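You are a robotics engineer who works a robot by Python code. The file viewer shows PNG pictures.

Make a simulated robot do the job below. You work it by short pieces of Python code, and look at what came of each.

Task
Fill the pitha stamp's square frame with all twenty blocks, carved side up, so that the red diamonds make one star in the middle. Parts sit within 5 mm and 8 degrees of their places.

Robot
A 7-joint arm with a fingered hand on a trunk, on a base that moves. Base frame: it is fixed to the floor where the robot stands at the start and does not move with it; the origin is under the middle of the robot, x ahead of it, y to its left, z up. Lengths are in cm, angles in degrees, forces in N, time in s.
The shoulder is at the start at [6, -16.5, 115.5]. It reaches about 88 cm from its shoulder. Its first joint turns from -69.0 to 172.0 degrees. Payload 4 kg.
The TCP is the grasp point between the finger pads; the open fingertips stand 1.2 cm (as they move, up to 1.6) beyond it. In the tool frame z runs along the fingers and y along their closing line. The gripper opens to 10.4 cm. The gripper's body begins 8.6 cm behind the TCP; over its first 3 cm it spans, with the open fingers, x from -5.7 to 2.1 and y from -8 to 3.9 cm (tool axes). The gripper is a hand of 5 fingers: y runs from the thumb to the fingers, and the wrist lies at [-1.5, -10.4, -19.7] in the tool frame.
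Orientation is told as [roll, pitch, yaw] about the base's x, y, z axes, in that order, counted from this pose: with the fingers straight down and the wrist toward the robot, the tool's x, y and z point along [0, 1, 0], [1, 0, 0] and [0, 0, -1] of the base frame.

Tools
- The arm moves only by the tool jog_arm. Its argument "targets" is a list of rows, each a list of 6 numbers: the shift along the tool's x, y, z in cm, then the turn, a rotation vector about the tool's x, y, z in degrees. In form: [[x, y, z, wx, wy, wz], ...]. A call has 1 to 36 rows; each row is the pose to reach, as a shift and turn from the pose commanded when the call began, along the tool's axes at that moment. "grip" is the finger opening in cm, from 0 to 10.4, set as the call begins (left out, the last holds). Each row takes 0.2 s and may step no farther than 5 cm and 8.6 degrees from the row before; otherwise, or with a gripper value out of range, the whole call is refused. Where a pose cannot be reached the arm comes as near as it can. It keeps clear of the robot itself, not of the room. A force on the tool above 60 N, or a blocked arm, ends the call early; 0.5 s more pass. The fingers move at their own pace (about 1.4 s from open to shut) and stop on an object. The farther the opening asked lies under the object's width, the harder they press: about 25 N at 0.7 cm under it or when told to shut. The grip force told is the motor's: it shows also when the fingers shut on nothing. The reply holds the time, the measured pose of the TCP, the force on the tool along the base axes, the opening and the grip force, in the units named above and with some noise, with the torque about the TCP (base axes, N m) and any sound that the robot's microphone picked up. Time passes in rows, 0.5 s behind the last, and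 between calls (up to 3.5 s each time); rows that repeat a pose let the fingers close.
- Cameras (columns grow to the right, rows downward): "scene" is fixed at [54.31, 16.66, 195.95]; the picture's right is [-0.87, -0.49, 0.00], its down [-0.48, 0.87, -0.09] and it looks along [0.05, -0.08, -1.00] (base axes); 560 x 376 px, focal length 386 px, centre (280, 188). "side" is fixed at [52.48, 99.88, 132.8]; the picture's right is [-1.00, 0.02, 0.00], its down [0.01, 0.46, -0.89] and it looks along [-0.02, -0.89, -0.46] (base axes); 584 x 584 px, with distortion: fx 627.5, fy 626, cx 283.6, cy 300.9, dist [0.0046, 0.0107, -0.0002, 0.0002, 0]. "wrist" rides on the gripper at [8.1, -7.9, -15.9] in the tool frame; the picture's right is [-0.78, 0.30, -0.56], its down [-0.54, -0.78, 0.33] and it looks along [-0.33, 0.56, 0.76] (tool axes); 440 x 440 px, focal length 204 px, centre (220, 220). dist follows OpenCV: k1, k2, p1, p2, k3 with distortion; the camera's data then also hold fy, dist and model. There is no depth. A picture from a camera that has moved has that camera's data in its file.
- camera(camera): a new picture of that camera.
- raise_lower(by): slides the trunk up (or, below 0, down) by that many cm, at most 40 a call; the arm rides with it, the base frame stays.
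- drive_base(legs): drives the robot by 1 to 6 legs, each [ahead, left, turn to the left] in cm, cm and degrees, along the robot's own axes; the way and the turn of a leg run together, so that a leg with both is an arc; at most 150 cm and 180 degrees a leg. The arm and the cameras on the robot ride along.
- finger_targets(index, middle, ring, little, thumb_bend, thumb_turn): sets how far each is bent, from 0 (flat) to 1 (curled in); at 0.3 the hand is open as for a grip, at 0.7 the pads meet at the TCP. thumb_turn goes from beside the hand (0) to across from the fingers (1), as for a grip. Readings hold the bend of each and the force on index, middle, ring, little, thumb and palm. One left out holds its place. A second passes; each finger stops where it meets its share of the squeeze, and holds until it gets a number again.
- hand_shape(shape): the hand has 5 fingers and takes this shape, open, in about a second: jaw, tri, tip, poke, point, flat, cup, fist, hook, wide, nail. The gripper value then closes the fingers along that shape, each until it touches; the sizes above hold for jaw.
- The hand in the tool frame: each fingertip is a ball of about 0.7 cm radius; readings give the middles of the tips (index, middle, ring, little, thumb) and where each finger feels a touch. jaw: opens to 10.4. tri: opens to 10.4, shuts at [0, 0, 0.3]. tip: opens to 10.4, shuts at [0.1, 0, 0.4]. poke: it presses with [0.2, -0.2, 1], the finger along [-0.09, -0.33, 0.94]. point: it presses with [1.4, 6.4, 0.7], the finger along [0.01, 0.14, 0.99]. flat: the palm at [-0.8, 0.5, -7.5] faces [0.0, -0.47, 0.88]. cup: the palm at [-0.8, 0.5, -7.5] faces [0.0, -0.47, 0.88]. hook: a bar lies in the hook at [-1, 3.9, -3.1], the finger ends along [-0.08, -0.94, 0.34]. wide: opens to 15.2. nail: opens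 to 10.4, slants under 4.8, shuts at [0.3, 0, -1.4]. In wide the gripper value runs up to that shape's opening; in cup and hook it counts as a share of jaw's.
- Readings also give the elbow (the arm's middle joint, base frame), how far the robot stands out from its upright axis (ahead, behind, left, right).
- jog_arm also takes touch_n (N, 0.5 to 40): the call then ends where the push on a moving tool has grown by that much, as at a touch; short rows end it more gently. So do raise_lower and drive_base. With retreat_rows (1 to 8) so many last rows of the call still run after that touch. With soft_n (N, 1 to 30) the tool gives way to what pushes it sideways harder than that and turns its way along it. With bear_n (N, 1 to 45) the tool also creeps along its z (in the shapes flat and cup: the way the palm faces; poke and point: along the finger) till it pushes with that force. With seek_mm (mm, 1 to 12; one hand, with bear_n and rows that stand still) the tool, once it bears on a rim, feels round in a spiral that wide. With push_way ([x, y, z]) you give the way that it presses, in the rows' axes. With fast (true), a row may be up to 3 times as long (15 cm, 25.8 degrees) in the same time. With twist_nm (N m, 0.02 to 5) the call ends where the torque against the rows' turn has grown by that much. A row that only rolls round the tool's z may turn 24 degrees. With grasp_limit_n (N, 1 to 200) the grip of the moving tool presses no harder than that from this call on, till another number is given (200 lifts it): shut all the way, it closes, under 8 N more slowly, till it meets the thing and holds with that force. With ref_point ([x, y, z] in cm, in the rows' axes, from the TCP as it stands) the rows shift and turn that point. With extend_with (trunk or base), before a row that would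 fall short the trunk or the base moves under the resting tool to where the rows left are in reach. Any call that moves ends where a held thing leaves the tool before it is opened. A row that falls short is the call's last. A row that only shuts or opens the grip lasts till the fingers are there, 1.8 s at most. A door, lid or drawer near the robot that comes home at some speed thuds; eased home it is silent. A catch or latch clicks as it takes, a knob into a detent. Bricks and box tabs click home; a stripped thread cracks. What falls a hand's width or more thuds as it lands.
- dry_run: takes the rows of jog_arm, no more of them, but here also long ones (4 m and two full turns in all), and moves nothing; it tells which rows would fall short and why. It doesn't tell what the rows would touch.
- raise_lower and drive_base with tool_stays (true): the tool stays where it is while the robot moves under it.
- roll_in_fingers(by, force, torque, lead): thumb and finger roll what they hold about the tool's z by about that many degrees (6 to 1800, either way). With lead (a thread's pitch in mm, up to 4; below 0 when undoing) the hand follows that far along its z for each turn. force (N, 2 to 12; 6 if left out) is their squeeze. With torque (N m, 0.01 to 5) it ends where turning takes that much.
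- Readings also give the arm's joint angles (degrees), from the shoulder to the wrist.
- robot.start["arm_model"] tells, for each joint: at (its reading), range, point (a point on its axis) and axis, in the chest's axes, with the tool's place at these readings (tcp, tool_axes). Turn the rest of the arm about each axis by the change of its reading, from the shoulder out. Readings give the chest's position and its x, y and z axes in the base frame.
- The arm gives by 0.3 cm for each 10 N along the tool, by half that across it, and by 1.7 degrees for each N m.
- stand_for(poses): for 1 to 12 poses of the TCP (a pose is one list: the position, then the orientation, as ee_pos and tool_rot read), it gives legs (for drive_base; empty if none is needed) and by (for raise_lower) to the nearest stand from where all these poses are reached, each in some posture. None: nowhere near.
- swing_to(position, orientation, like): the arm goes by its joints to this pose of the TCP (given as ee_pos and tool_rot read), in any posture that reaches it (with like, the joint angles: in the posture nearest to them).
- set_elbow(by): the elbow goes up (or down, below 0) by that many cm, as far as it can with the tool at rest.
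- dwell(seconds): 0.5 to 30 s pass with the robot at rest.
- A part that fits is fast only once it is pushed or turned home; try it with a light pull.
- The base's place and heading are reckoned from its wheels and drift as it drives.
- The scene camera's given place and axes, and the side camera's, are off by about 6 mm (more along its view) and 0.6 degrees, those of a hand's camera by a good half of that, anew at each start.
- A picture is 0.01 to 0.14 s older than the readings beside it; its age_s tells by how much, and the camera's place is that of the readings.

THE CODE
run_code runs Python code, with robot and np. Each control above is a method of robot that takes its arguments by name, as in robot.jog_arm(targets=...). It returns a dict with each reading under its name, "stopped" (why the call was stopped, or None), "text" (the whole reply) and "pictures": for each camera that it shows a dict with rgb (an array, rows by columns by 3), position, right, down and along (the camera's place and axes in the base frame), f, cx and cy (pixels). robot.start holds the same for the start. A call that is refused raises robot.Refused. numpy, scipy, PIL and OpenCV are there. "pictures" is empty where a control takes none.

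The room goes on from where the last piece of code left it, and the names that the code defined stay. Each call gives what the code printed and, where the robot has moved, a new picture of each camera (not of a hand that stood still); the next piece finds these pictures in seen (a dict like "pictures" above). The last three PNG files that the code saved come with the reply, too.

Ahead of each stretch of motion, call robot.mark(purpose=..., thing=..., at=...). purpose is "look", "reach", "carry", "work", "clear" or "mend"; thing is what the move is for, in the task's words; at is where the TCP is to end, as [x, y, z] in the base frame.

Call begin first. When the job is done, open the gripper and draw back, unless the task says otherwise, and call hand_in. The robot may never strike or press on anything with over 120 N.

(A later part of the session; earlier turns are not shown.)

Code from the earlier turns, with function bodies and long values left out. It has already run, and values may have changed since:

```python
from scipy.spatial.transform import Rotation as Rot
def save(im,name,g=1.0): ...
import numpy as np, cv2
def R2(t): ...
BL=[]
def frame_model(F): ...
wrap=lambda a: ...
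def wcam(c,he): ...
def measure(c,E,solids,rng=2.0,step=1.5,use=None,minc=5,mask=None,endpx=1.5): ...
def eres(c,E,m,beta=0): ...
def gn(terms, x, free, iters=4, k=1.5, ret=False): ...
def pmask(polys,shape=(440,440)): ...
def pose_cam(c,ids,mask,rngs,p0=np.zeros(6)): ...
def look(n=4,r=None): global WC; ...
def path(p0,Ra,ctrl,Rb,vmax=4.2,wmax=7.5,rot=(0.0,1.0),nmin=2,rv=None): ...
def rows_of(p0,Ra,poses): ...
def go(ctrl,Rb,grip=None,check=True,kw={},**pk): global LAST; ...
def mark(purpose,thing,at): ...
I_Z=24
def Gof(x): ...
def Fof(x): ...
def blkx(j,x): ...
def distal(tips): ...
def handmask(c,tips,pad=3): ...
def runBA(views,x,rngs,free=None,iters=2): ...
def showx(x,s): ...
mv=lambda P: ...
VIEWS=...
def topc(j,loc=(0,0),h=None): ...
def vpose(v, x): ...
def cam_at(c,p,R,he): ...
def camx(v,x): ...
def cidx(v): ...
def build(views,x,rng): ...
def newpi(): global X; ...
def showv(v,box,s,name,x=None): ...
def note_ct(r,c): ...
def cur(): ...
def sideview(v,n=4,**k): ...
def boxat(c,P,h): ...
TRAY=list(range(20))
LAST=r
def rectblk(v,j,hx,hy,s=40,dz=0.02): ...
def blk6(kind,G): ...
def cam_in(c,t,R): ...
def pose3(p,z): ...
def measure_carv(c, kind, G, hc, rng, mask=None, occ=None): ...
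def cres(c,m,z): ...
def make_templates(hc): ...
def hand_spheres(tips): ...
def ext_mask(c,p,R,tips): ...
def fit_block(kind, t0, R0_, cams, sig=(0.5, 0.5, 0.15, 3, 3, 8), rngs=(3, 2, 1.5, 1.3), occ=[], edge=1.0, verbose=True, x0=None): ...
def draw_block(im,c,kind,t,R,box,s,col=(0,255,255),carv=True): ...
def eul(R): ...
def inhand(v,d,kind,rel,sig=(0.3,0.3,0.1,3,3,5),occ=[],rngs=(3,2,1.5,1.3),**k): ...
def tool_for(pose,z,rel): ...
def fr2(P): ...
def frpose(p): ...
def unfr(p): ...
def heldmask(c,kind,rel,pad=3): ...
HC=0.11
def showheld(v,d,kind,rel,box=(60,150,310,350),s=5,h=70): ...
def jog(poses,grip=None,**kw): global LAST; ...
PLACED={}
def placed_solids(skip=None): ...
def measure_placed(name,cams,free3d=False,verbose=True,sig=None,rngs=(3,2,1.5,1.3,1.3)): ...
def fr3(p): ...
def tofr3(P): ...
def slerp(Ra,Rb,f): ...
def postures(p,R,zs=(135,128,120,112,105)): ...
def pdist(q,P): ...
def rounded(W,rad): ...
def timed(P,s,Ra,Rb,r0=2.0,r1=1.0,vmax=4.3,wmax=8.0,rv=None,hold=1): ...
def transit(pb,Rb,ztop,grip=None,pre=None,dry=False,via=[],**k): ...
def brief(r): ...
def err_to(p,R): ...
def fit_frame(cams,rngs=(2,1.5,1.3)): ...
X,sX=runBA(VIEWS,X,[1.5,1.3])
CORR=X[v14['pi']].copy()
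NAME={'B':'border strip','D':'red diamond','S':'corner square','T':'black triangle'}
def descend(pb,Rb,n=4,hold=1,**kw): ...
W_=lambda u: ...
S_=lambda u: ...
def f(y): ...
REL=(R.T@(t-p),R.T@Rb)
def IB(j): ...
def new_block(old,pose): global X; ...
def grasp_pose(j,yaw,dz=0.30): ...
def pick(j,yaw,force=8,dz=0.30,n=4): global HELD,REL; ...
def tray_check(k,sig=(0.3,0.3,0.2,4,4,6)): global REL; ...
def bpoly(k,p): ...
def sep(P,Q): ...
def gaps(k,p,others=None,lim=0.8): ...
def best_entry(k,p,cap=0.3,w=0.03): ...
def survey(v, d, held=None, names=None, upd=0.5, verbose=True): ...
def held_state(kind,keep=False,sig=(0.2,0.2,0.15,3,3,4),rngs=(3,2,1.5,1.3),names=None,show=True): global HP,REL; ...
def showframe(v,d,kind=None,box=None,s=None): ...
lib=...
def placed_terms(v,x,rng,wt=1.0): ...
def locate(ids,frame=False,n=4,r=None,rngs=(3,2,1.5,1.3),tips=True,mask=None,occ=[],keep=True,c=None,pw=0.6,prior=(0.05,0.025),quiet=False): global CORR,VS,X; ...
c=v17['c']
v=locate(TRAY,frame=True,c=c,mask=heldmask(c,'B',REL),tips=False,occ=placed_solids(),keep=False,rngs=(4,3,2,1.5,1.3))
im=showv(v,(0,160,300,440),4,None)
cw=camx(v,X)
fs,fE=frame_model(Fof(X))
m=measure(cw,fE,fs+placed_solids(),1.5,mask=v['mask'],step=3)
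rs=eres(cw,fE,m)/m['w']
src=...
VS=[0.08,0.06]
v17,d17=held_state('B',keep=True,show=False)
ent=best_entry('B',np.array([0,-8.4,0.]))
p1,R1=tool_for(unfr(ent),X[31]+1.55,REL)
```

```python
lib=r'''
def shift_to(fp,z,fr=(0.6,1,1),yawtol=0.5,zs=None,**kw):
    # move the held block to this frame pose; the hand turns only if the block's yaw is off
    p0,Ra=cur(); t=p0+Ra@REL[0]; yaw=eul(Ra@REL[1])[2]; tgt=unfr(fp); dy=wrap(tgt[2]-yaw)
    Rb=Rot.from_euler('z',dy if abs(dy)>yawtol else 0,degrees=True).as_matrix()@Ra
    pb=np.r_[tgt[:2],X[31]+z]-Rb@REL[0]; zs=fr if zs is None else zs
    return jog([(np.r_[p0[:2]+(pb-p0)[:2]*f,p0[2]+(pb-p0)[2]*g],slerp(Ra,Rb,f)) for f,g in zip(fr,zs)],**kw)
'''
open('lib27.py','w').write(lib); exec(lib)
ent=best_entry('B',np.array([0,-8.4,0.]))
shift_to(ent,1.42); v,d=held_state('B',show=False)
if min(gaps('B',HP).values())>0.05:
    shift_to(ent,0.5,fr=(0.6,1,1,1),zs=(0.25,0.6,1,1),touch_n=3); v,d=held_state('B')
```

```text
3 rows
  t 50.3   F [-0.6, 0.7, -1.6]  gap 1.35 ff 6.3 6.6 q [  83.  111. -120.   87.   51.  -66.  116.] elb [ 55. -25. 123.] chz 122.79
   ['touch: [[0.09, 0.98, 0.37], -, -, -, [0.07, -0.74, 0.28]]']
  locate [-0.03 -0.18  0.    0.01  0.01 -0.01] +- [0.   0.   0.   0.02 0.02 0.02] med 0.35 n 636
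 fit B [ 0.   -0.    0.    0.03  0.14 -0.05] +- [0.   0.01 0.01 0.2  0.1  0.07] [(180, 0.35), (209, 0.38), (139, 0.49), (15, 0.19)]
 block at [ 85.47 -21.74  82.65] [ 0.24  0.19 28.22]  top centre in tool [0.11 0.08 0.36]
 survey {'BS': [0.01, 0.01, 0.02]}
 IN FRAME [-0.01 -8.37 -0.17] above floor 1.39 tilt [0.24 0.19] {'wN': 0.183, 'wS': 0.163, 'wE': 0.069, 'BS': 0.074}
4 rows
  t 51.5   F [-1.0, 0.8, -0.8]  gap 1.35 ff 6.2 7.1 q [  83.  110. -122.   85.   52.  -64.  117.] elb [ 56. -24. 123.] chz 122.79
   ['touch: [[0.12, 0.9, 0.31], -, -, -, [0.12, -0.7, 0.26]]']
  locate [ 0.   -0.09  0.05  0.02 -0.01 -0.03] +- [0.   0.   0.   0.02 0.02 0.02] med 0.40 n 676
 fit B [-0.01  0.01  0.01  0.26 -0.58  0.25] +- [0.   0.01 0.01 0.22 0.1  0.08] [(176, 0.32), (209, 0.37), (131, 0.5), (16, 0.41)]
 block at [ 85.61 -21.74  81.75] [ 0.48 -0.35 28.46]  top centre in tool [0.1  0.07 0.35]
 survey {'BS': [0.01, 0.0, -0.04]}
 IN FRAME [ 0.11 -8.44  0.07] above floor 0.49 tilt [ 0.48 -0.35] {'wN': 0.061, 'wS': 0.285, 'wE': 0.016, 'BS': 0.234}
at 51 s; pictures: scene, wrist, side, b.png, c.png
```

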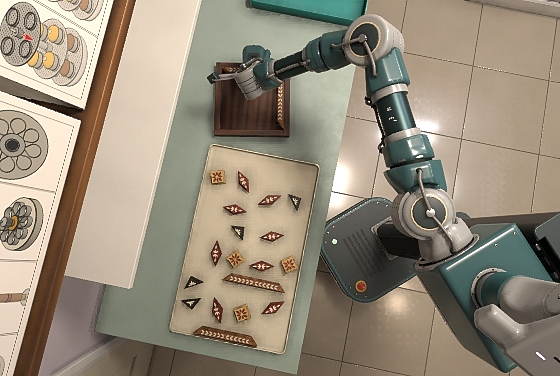

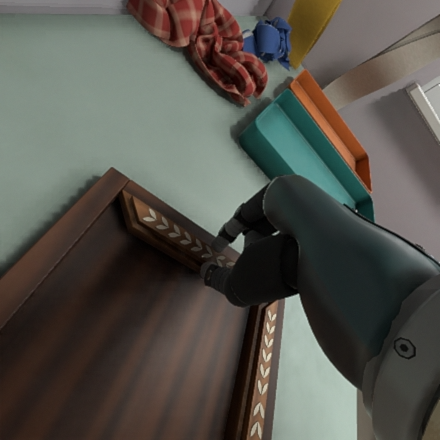

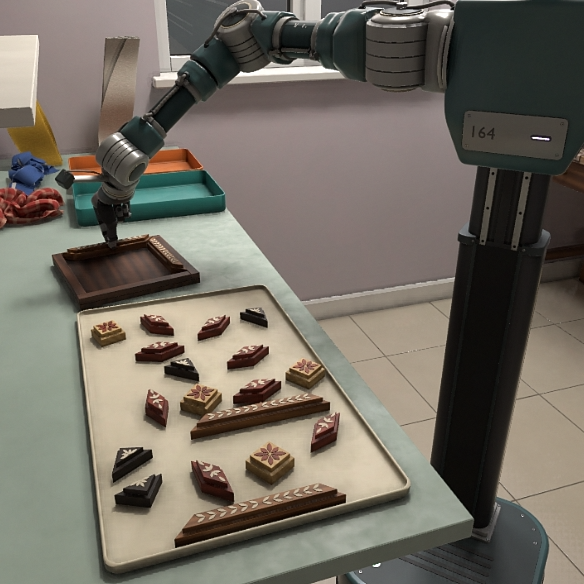

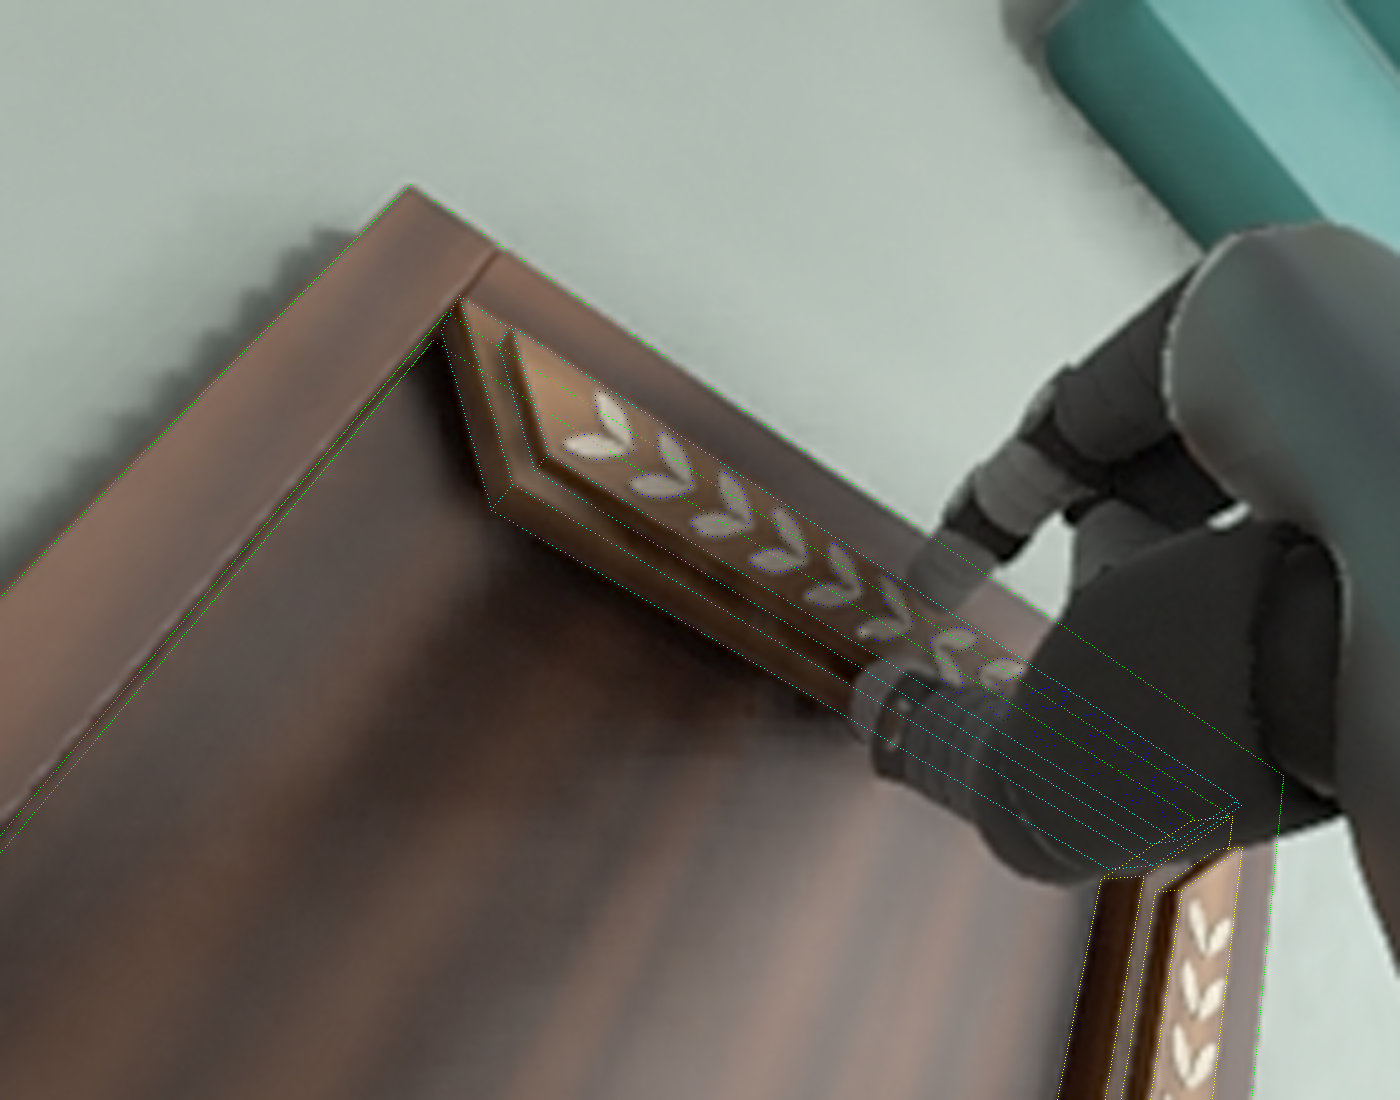

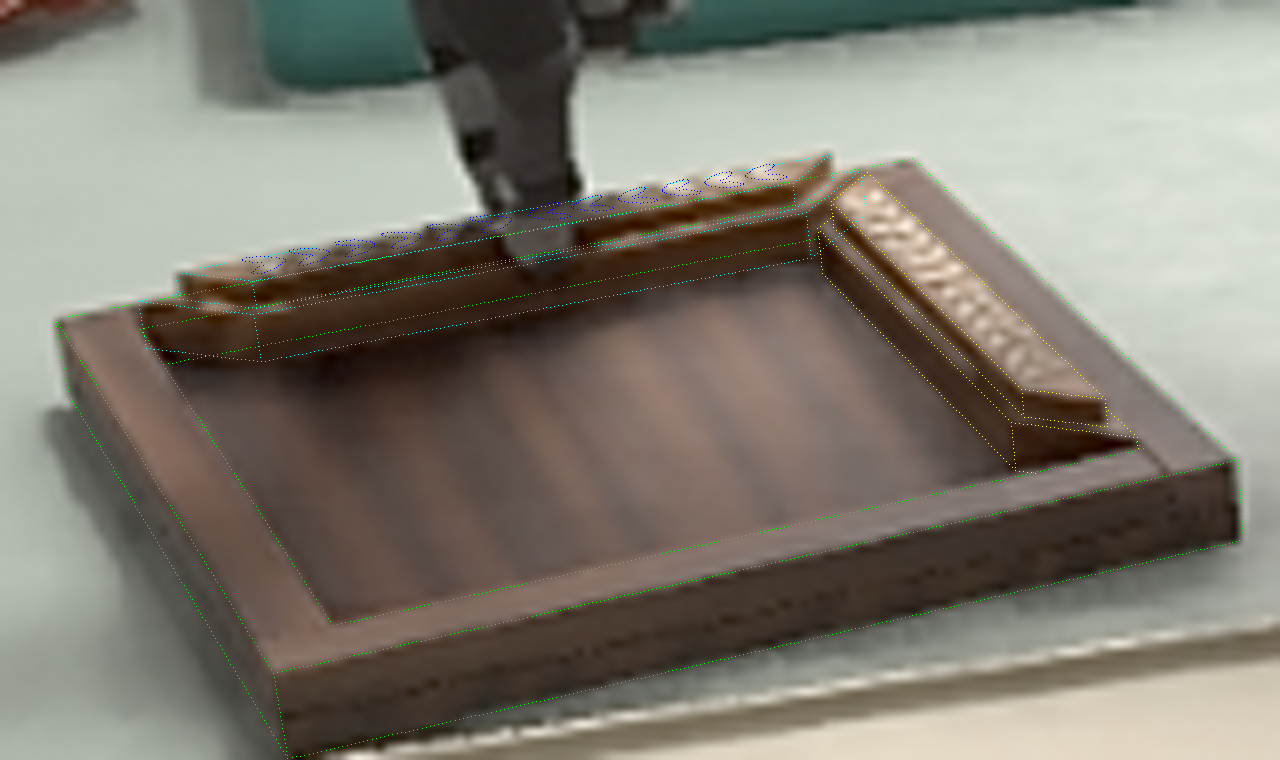

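```python
lib=r'''
def release(name,kind,opening,fp=None,rows=2):
    global HELD
    p0,Ra=cur(); mark('clear',NAME[kind],p0)
    jog([(p0,Ra)]*rows,grip=opening); HELD=None
    old=dict(PLACED)
    c=look(4,LAST); v=locate(TRAY,frame=True,c=c,mask=heldmask(c,kind,REL,5),tips=False,occ=placed_solids(),keep=False); d=sideview(v,3)
    v['mask']=handmask(c,c['tips']); p,R=vpose(v,X); cs=camx(d,X)
    PLACED[name]=[kind,np.array(HP if fp is None else fp,float)]
    cams=[(camx(v,X),v['mask'],1),(cs,ext_mask(cs,p,R,c['tips']),1.5)]
    q3=measure_placed(name,cams,True,rngs=(4,3,2,1.5,1.3)); PLACED[name][1]=q3[0]; q=measure_placed(name,cams,verbose=False); PLACED[name][1]=q[0]
    print(' PLACED',name,q[0],'free fit: z %.2f'%q3[1],'tilt',q3[2],gaps(kind,q[0],old))
    survey(v,d,None,list(old)); showframe(v,d,None,*(((30,130,310,350),5) if kind=='B' else ((120,180,300,340),7)))
    return v,d
'''
open('lib28.py','w').write(lib); exec(lib)
shift_to([-0.08,-8.45,0],0.06,fr=(0.5,1,1,1),zs=(0.2,0.6,1,1)); HP=np.array([-0.08,-8.45,0])
v,d=release('BE','B',2.8)
```

```text
4 rows
  t 52.3   F [-0.3, 0.4, -1.3]  gap 1.34 ff 6.3 7.1 q [  83.  109. -122.   85.   52.  -64.  118.] elb [ 56. -24. 123.] chz 122.69
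   ['touch: [[0.08, 0.88, 0.36], -, -, -, [0.08, -0.7, 0.29]]']
2 rows
  t 54.0   F [0.2, -0.7, 0.2] [-0.15, -0.13, 0.08] gap 2.81 ff 0.1 0.0 q [  83.  109. -122.   85.   52.  -64.  118.] elb [ 56. -24. 123.] chz 122.69
  locate [-0.1  -0.25  0.1   0.02  0.03  0.01] +- [0.   0.   0.   0.02 0.02 0.02] med 0.41 n 676
 fit B [ 0.01 -0.01 -0.02  0.19 -0.28  0.11] +- [0.   0.01 0.01 0.27 0.11 0.07] [(183, 0.28), (285, 0.36), (128, 0.42), (13, 0.42)]
 PLACED BE [-0.06 -8.45 -0.03] free fit: z -0.02 tilt [ 0.19 -0.28] {'wN': 0.238, 'wS': 0.108, 'wE': 0.011, 'BS': 0.11}
 survey {'BS': [0.01, 0.01, -0.09]}
at 54 s; pictures: scene, wrist, side, b.png, c.png
```

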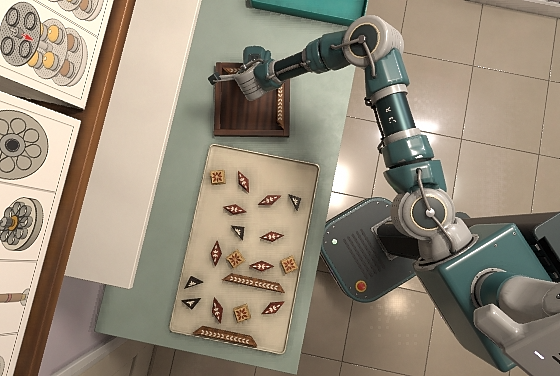

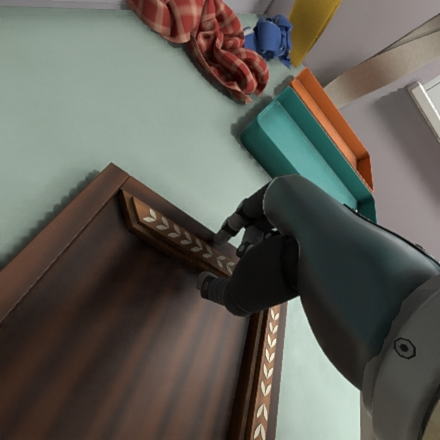

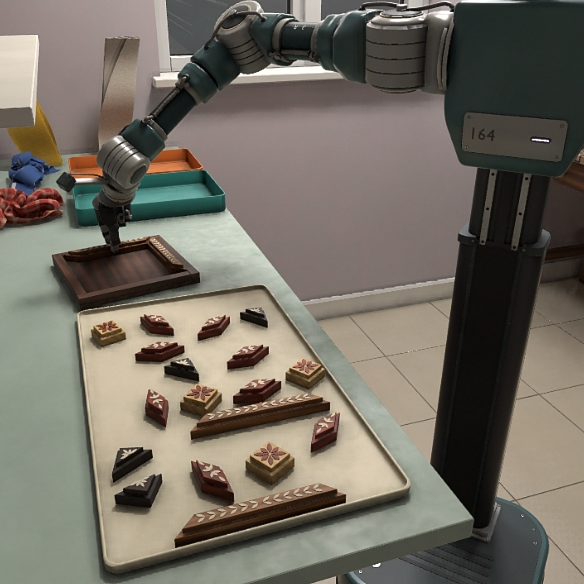

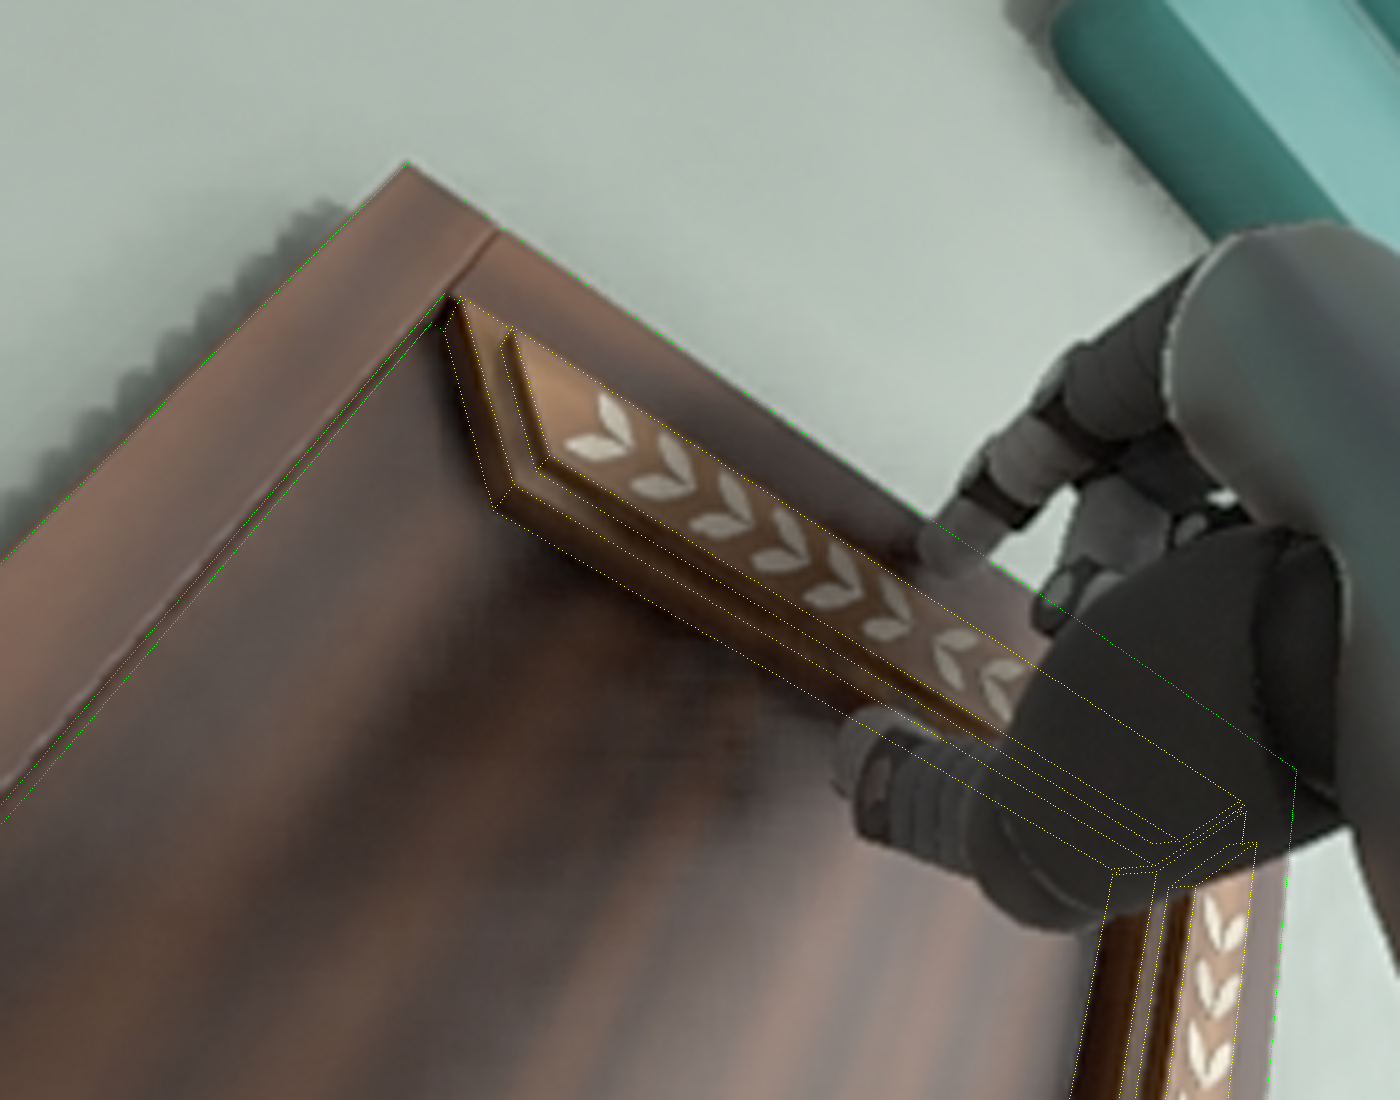

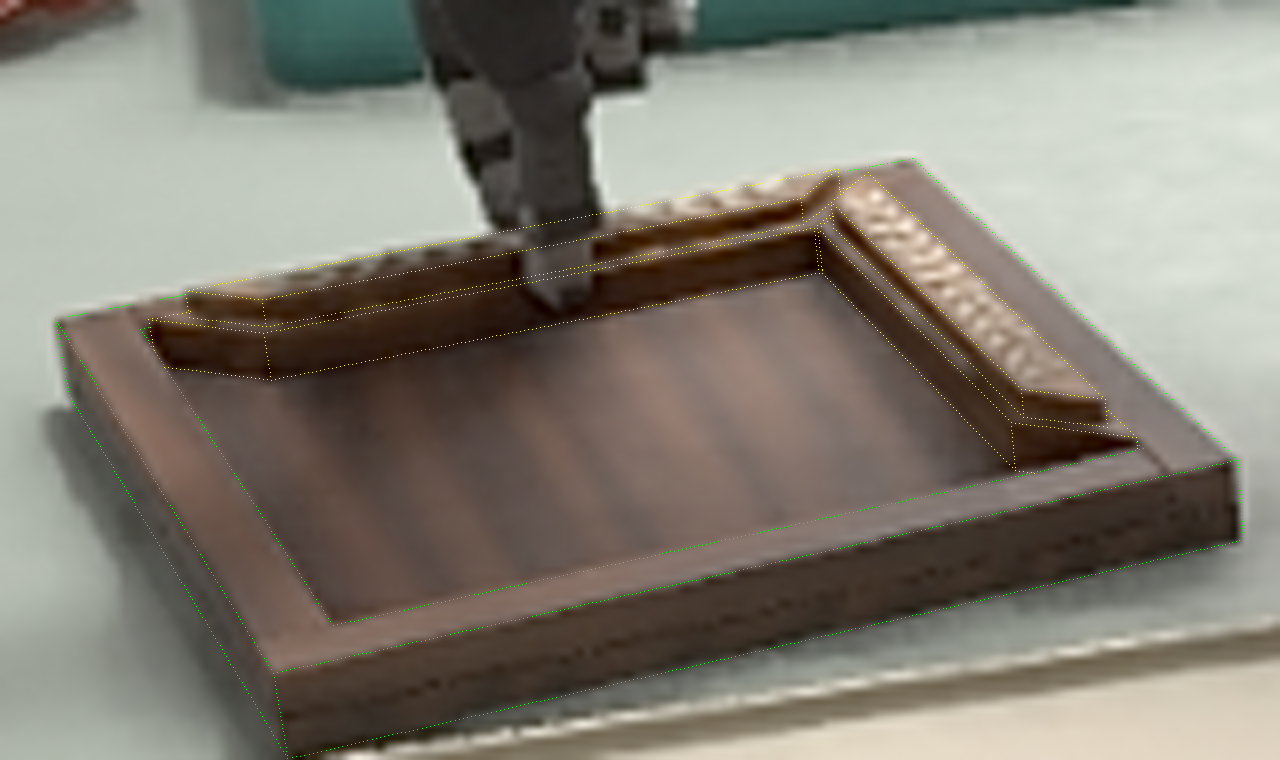

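```python
lib=r'''
OPEN={'B':3.2,'D':3.7,'S':4.9,'T':3.6}
def reach(j,yaw,h=2.2,ztop=88.5,**k):
    pg,Rg=grasp_pose(j,yaw); ph=pg+[0,0,h]; kind=BL[j][0]; mark('reach',NAME[kind],pg)
    transit(ph,Rg,ztop,grip=OPEN[kind],**k)
    v=locate(TRAY,frame=len(TRAY)<8,occ=placed_solids(),rngs=(4,3,2,1.5,1.3)); err_to(ph,Rg); return v
'''
open('lib29.py','w').write(lib); exec(lib)
v=reach(19,108,r0=2.5)
showv(v,(0,100,440,440),3,'a.png')
```

```text
26 rows
  t 60.0   F [0.9, 0.1, -0.1]  gap 3.1 ff 0.0 0.0 q [  87.   42. -118.   88.   90.  -20.   -2.] elb [ 65.  13. 121.] chz 123.06
  locate [-0.2  -0.01 -0.11 -0.04 -0.04 -0.04] +- [0.   0.   0.   0.02 0.02 0.01] med 0.61 n 857
  error in tool axes [0.17 0.05 0.24] [ 0.47  0.02 -0.23]
at 60 s; pictures: scene, wrist, side, a.png
```

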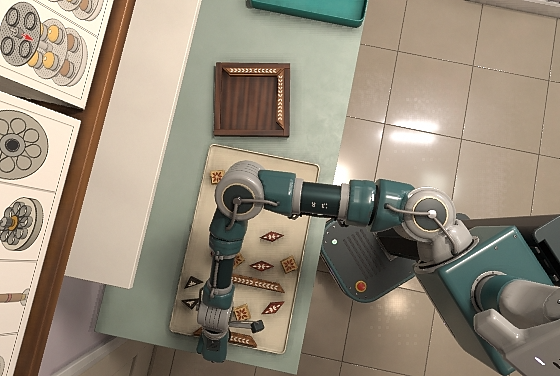

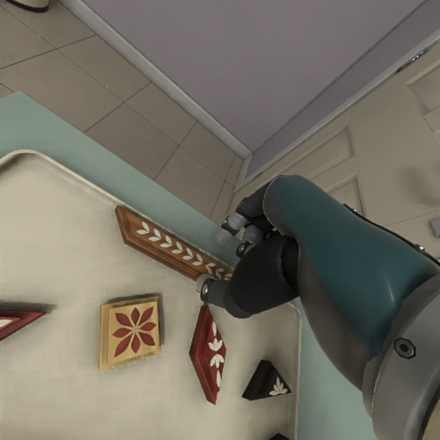

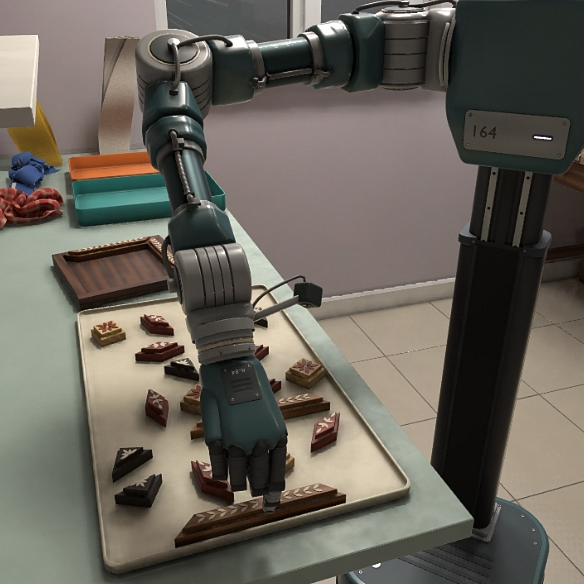

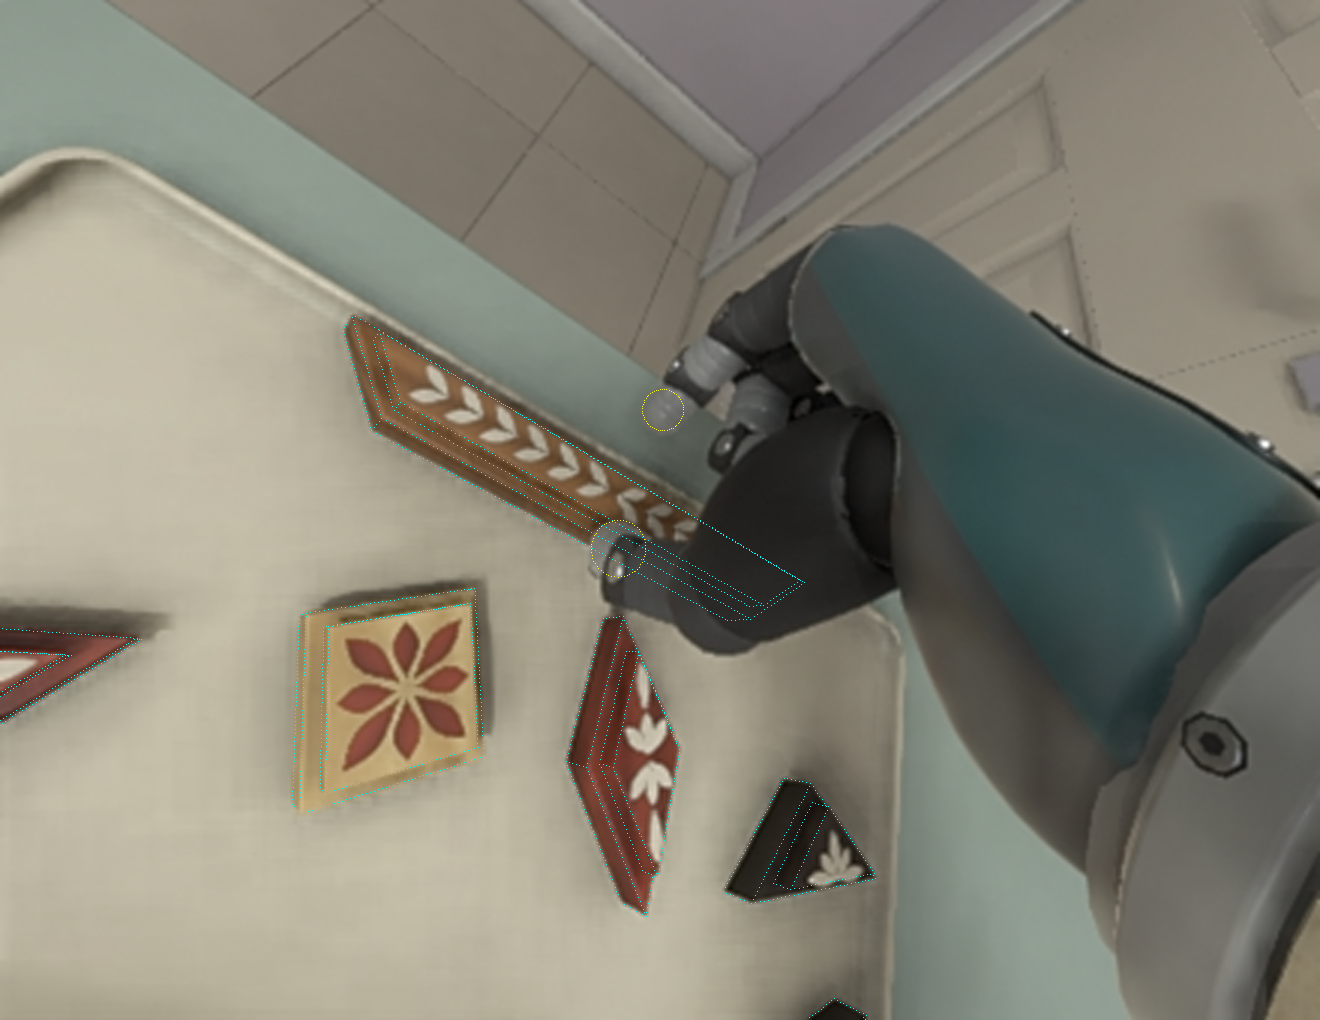

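```python
lib=r'''
def refine(j,v):
    k=BL[j][0]; t,R=fit_block(k,*pose3(X[IB(j)],X[I_Z]),[(camx(v,X),v['mask'],1)],sig=(0.1,0.1,0.002,0.02,0.02,1.5),rngs=(2,1.5,1.3),verbose=False)
    q=np.r_[t[:2],eul(R)[2]]; d=q-X[IB(j)]; d[2]=wrap(d[2]); print('  refine',j,d); X[IB(j)]+=d*0.8
def liftcheck(slot,fp):
    k=BL[HELD][0]; ph,Rh=tool_for(unfr(fp),X[31]+0.5,REL); mark('carry',NAME[k],ph)
    p0,Ra=cur(); jog([(p0+[0,0,z],Ra) for z in (0.4,1.0,1.5)]); return tray_check(k)
'''
open('lib30.py','w').write(lib); exec(lib)
X,sX=runBA(VIEWS,X,[1.3]); CORR=X[v['pi']].copy()
refine(19,v)
v,d=pick(19,108)
if REL[0] is not None and 0.15<(REL[0]+REL[1]@[0,0,X[23]])[2]<0.42:
    v,d=liftcheck('BN',[8.4,0,90])
```

```text
1.3 med 0.43 he [-0.56  0.46  0.72  0.05  0.17  0.15] G [ 4.2   2.41  0.05  0.44  1.28  2.01 80.64]
  refine 19 [-0.01  0.01 -0.  ]
5 rows
  t 61.2   F [-0.4, -0.2, -0.6]  gap 3.1 ff 0.0 0.0 q [  85.   40. -119.   86.   87.  -17.   -0.] elb [ 64.  13. 120.] chz 123.07
  locate [ 0.06  0.1  -0.11 -0.03 -0.05  0.02] +- [0.   0.   0.   0.02 0.02 0.01] med 0.64 n 842
  error in tool axes [0.15 0.11 0.05] [-0.26 -0.23  0.19]
6 rows
  t 62.9   F [-0.5, 0.6, 1.2] [0.1, 0.16, 1.01] gap 1.11 ff 8.0 7.6 q [  84.   41. -118.   86.   91.  -18.   -5.] elb [ 64.  13. 119.] chz 123.07
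   ['touch: [[0.05, 0.89, 0.56], -, -, -, [-0.03, -0.92, 0.39]]']
  locate [ 0.02  0.14  0.03 -0.01 -0.02 -0.02] +- [0.   0.   0.   0.02 0.02 0.01] med 0.61 n 641
  error in tool axes [-0.06  0.01  0.04] [-0.15  0.17 -0.1 ]
 fit B [ 0.02  0.01 -0.   -0.61  0.06  0.27] +- [0.   0.   0.   0.12 0.04 0.03] [(224, 0.37), (230, 0.47), (264, 0.44), (203, 0.25)]
 block at [53.93 49.93 80.63] [  -0.61    0.06 -161.9 ]  top centre in tool [ 0.14 -0.12  0.27]
3 rows
  t 63.9   F [-0.3, 0.5, -0.7]  gap 0.96 ff 7.8 8.0 q [  86.   42. -118.   88.   90.  -19.   -3.] elb [ 64.  13. 120.] chz 123.07
   ['touch: [[0.1, 0.73, 0.49], -, -, -, [0.02, -0.93, 0.35]]']
  locate [ 0.03  0.13 -0.   -0.01 -0.04  0.01] +- [0.   0.   0.01 0.02 0.02 0.01] med 0.63 n 617
 fit B [-0.01 -0.   -0.05 -1.14  0.41  0.44] +- [0.   0.   0.   0.12 0.04 0.03] [(231, 0.4), (233, 0.48), (275, 0.36), (216, 0.33)]
 block at [53.91 49.77 82.18] [  -1.78    0.49 -161.44]  top centre in tool [ 0.12 -0.12  0.32]
at 64 s; pictures: scene, wrist, side, b.png, c.png
```

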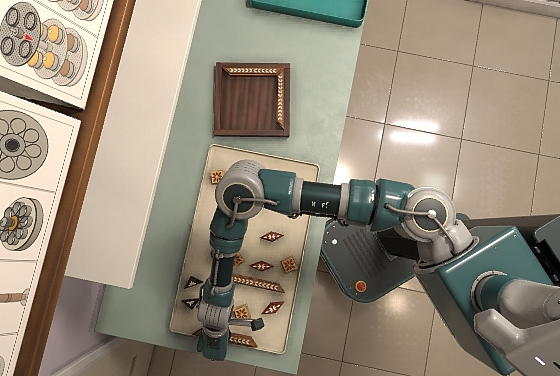

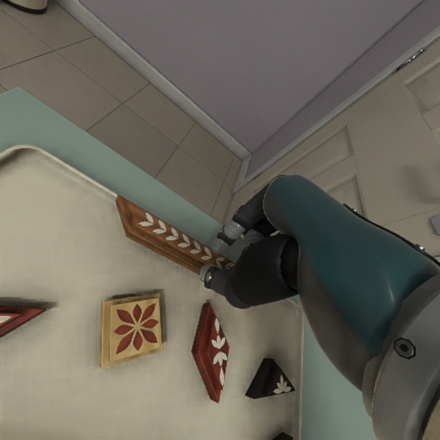

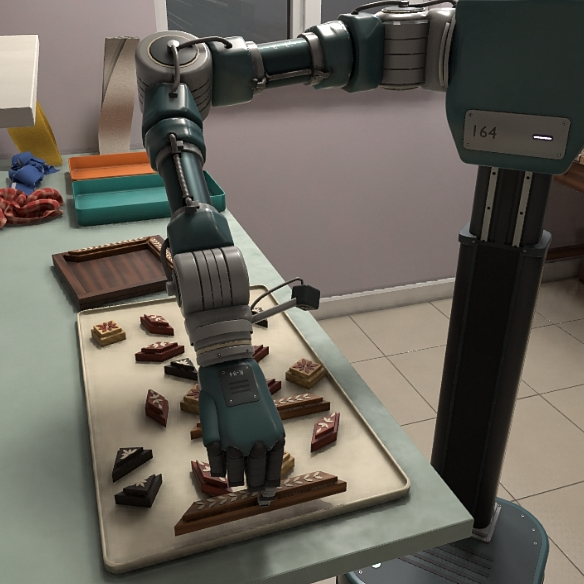

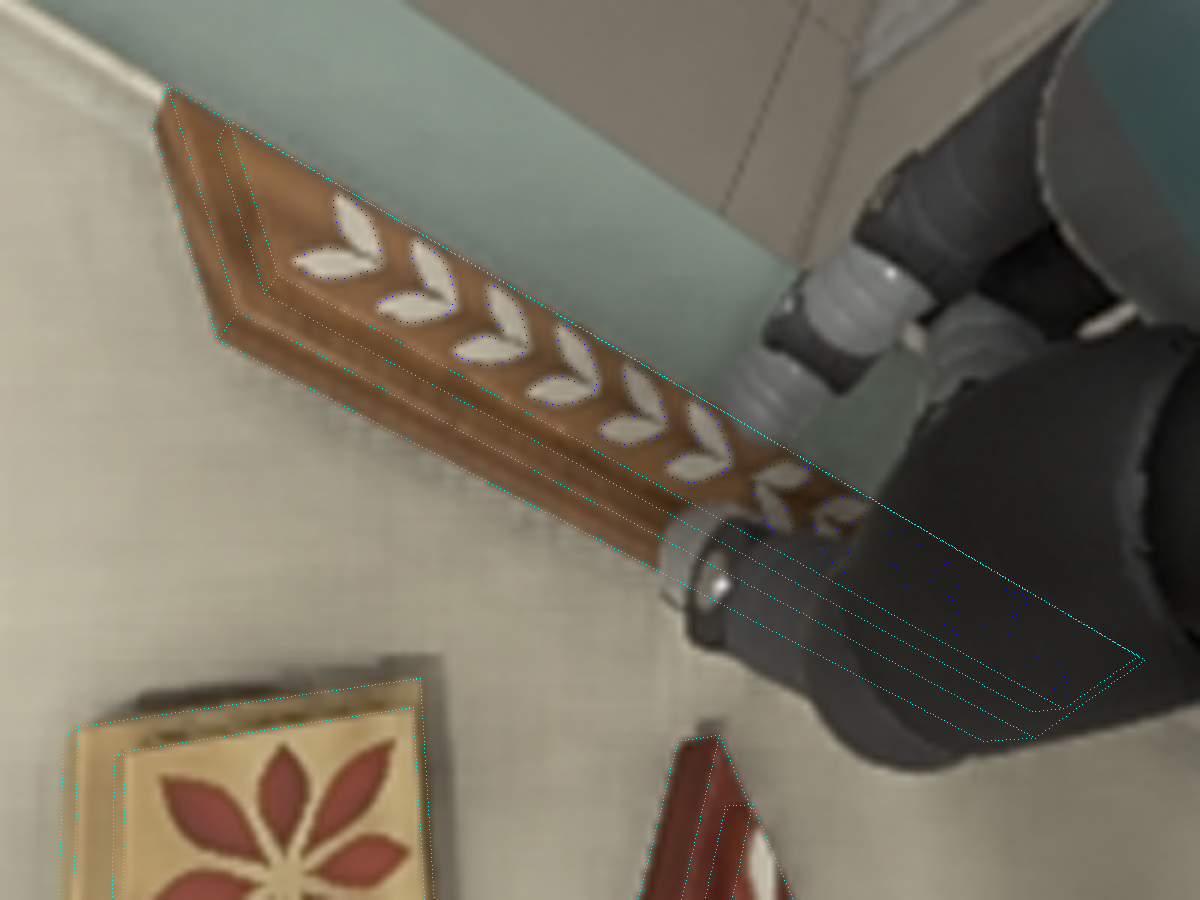

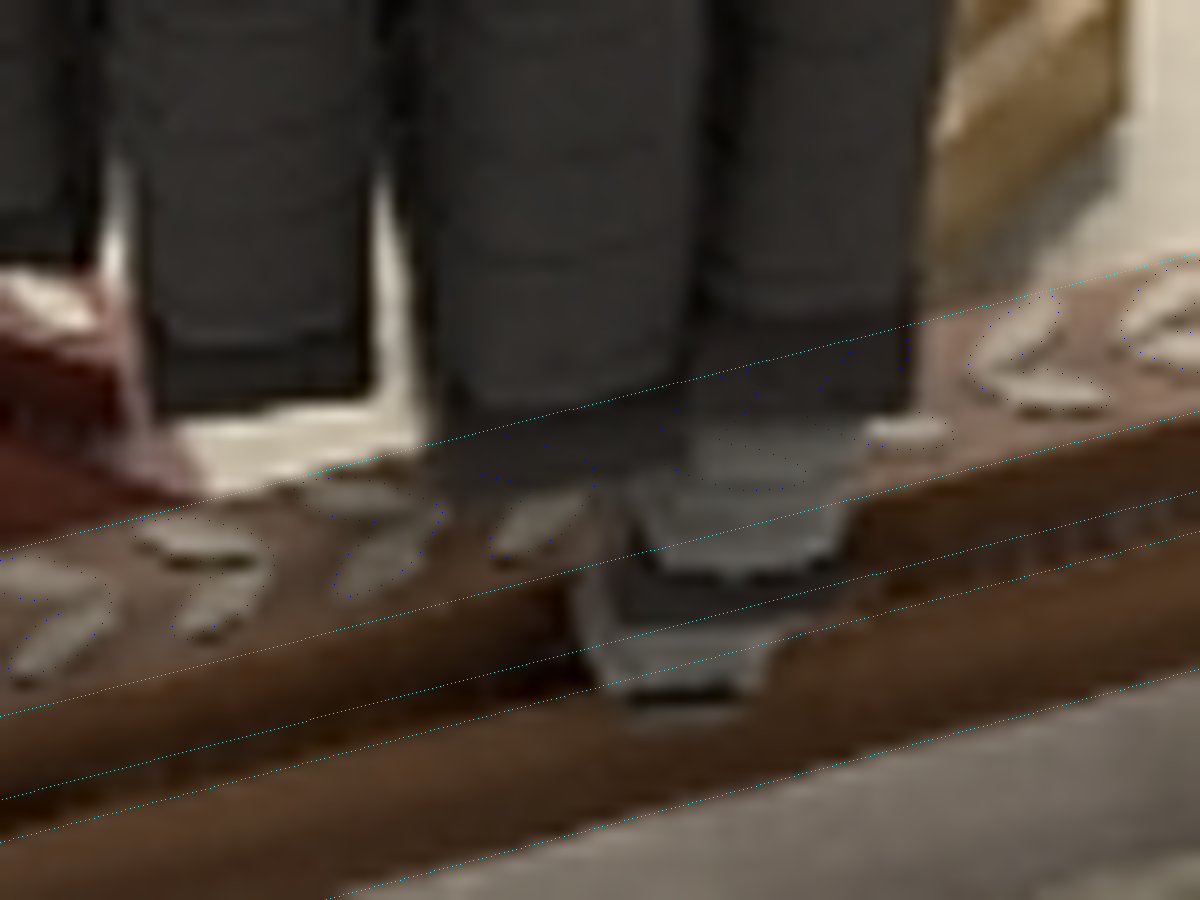

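```python
lib=r'''
def carry(fp,ztop=88.3,r0=1,**k):
    kind=BL[HELD][0]; ph,Rh=tool_for(unfr(fp),X[31]+2.35,REL); mark('carry',NAME[kind],ph-[0,0,1.9])
    transit(ph,Rh,ztop,r0=r0,**k); return held_state(kind,keep=False,rngs=(4,3,2,1.5,1.3),sig=(0.25,0.25,0.2,4,4,5))
def lineup(fp,thr=0.06,tries=2,z1=1.62):
    kind=BL[HELD][0]; p1,R1=tool_for(unfr(fp),X[31]+z1,REL); descend(p1,R1,n=3); v,d=held_state(kind)
    for i in range(tries):
        if min(gaps(kind,HP).values())>thr: break
        shift_to(fp,z1-0.12*(i+1),yawtol=0.35 if kind=='B' else 1.0); v,d=held_state(kind)
    return v,d
'''
open('lib31.py','w').write(lib); exec(lib)
ent=best_entry('B',np.array([8.4,0,90.])); print(ent,gaps('B',ent))
v,d=carry(ent); VIEWS.append(v)
ent=best_entry('B',np.array([8.4,0,90.]))
v,d=lineup(ent,0.08)
```

```text
[ 8.29  0.02 90.  ] {'wN': 0.183, 'wW': 0.156, 'wE': 0.196, 'BE': 0.167}
21 rows
  t 66.7 stop stopped in row 13: the held thing left the tool; the commanded pose is now the measured one F [0.8, 0.7, -1.0]  gap 0.03 ff 0.0 0.0 q [  93.  103. -119.  113.   66.  -28.   20.] elb [ 59. -21. 122.] chz 122.65
  locate [ 0.05  0.05  0.1  -0.    0.08  0.06] +- [0.   0.   0.   0.01 0.01 0.  ] med 0.73 n 1492
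 fit B [-0.04  0.11 -0.22 -5.   -0.66 -1.51] +- [0.03 0.02 0.02 0.58 0.18 0.25] [(35, 0.56), (94, 0.44), (28, 0.51)]
 block at [73.35 16.46 85.96] [ -5.72  -0.74 151.37]  top centre in tool [ 0.08 -0.24  0.54]
 survey {}
 IN FRAME [  7.45  30.99 123.04] above floor 4.69 tilt [-5.72 -0.74] {'wN': -3.941, 'wW': -29.917}
Traceback (most recent call last):
  File "code57", line 17, in <module>
    v,d=lineup(ent,0.08)
        ~~~~~~^^^^^^^^^^
Refused: row 1 steps farther than a row can; nothing moved
at 67 s; pictures: scene, wrist, side, b.png, c.png
```

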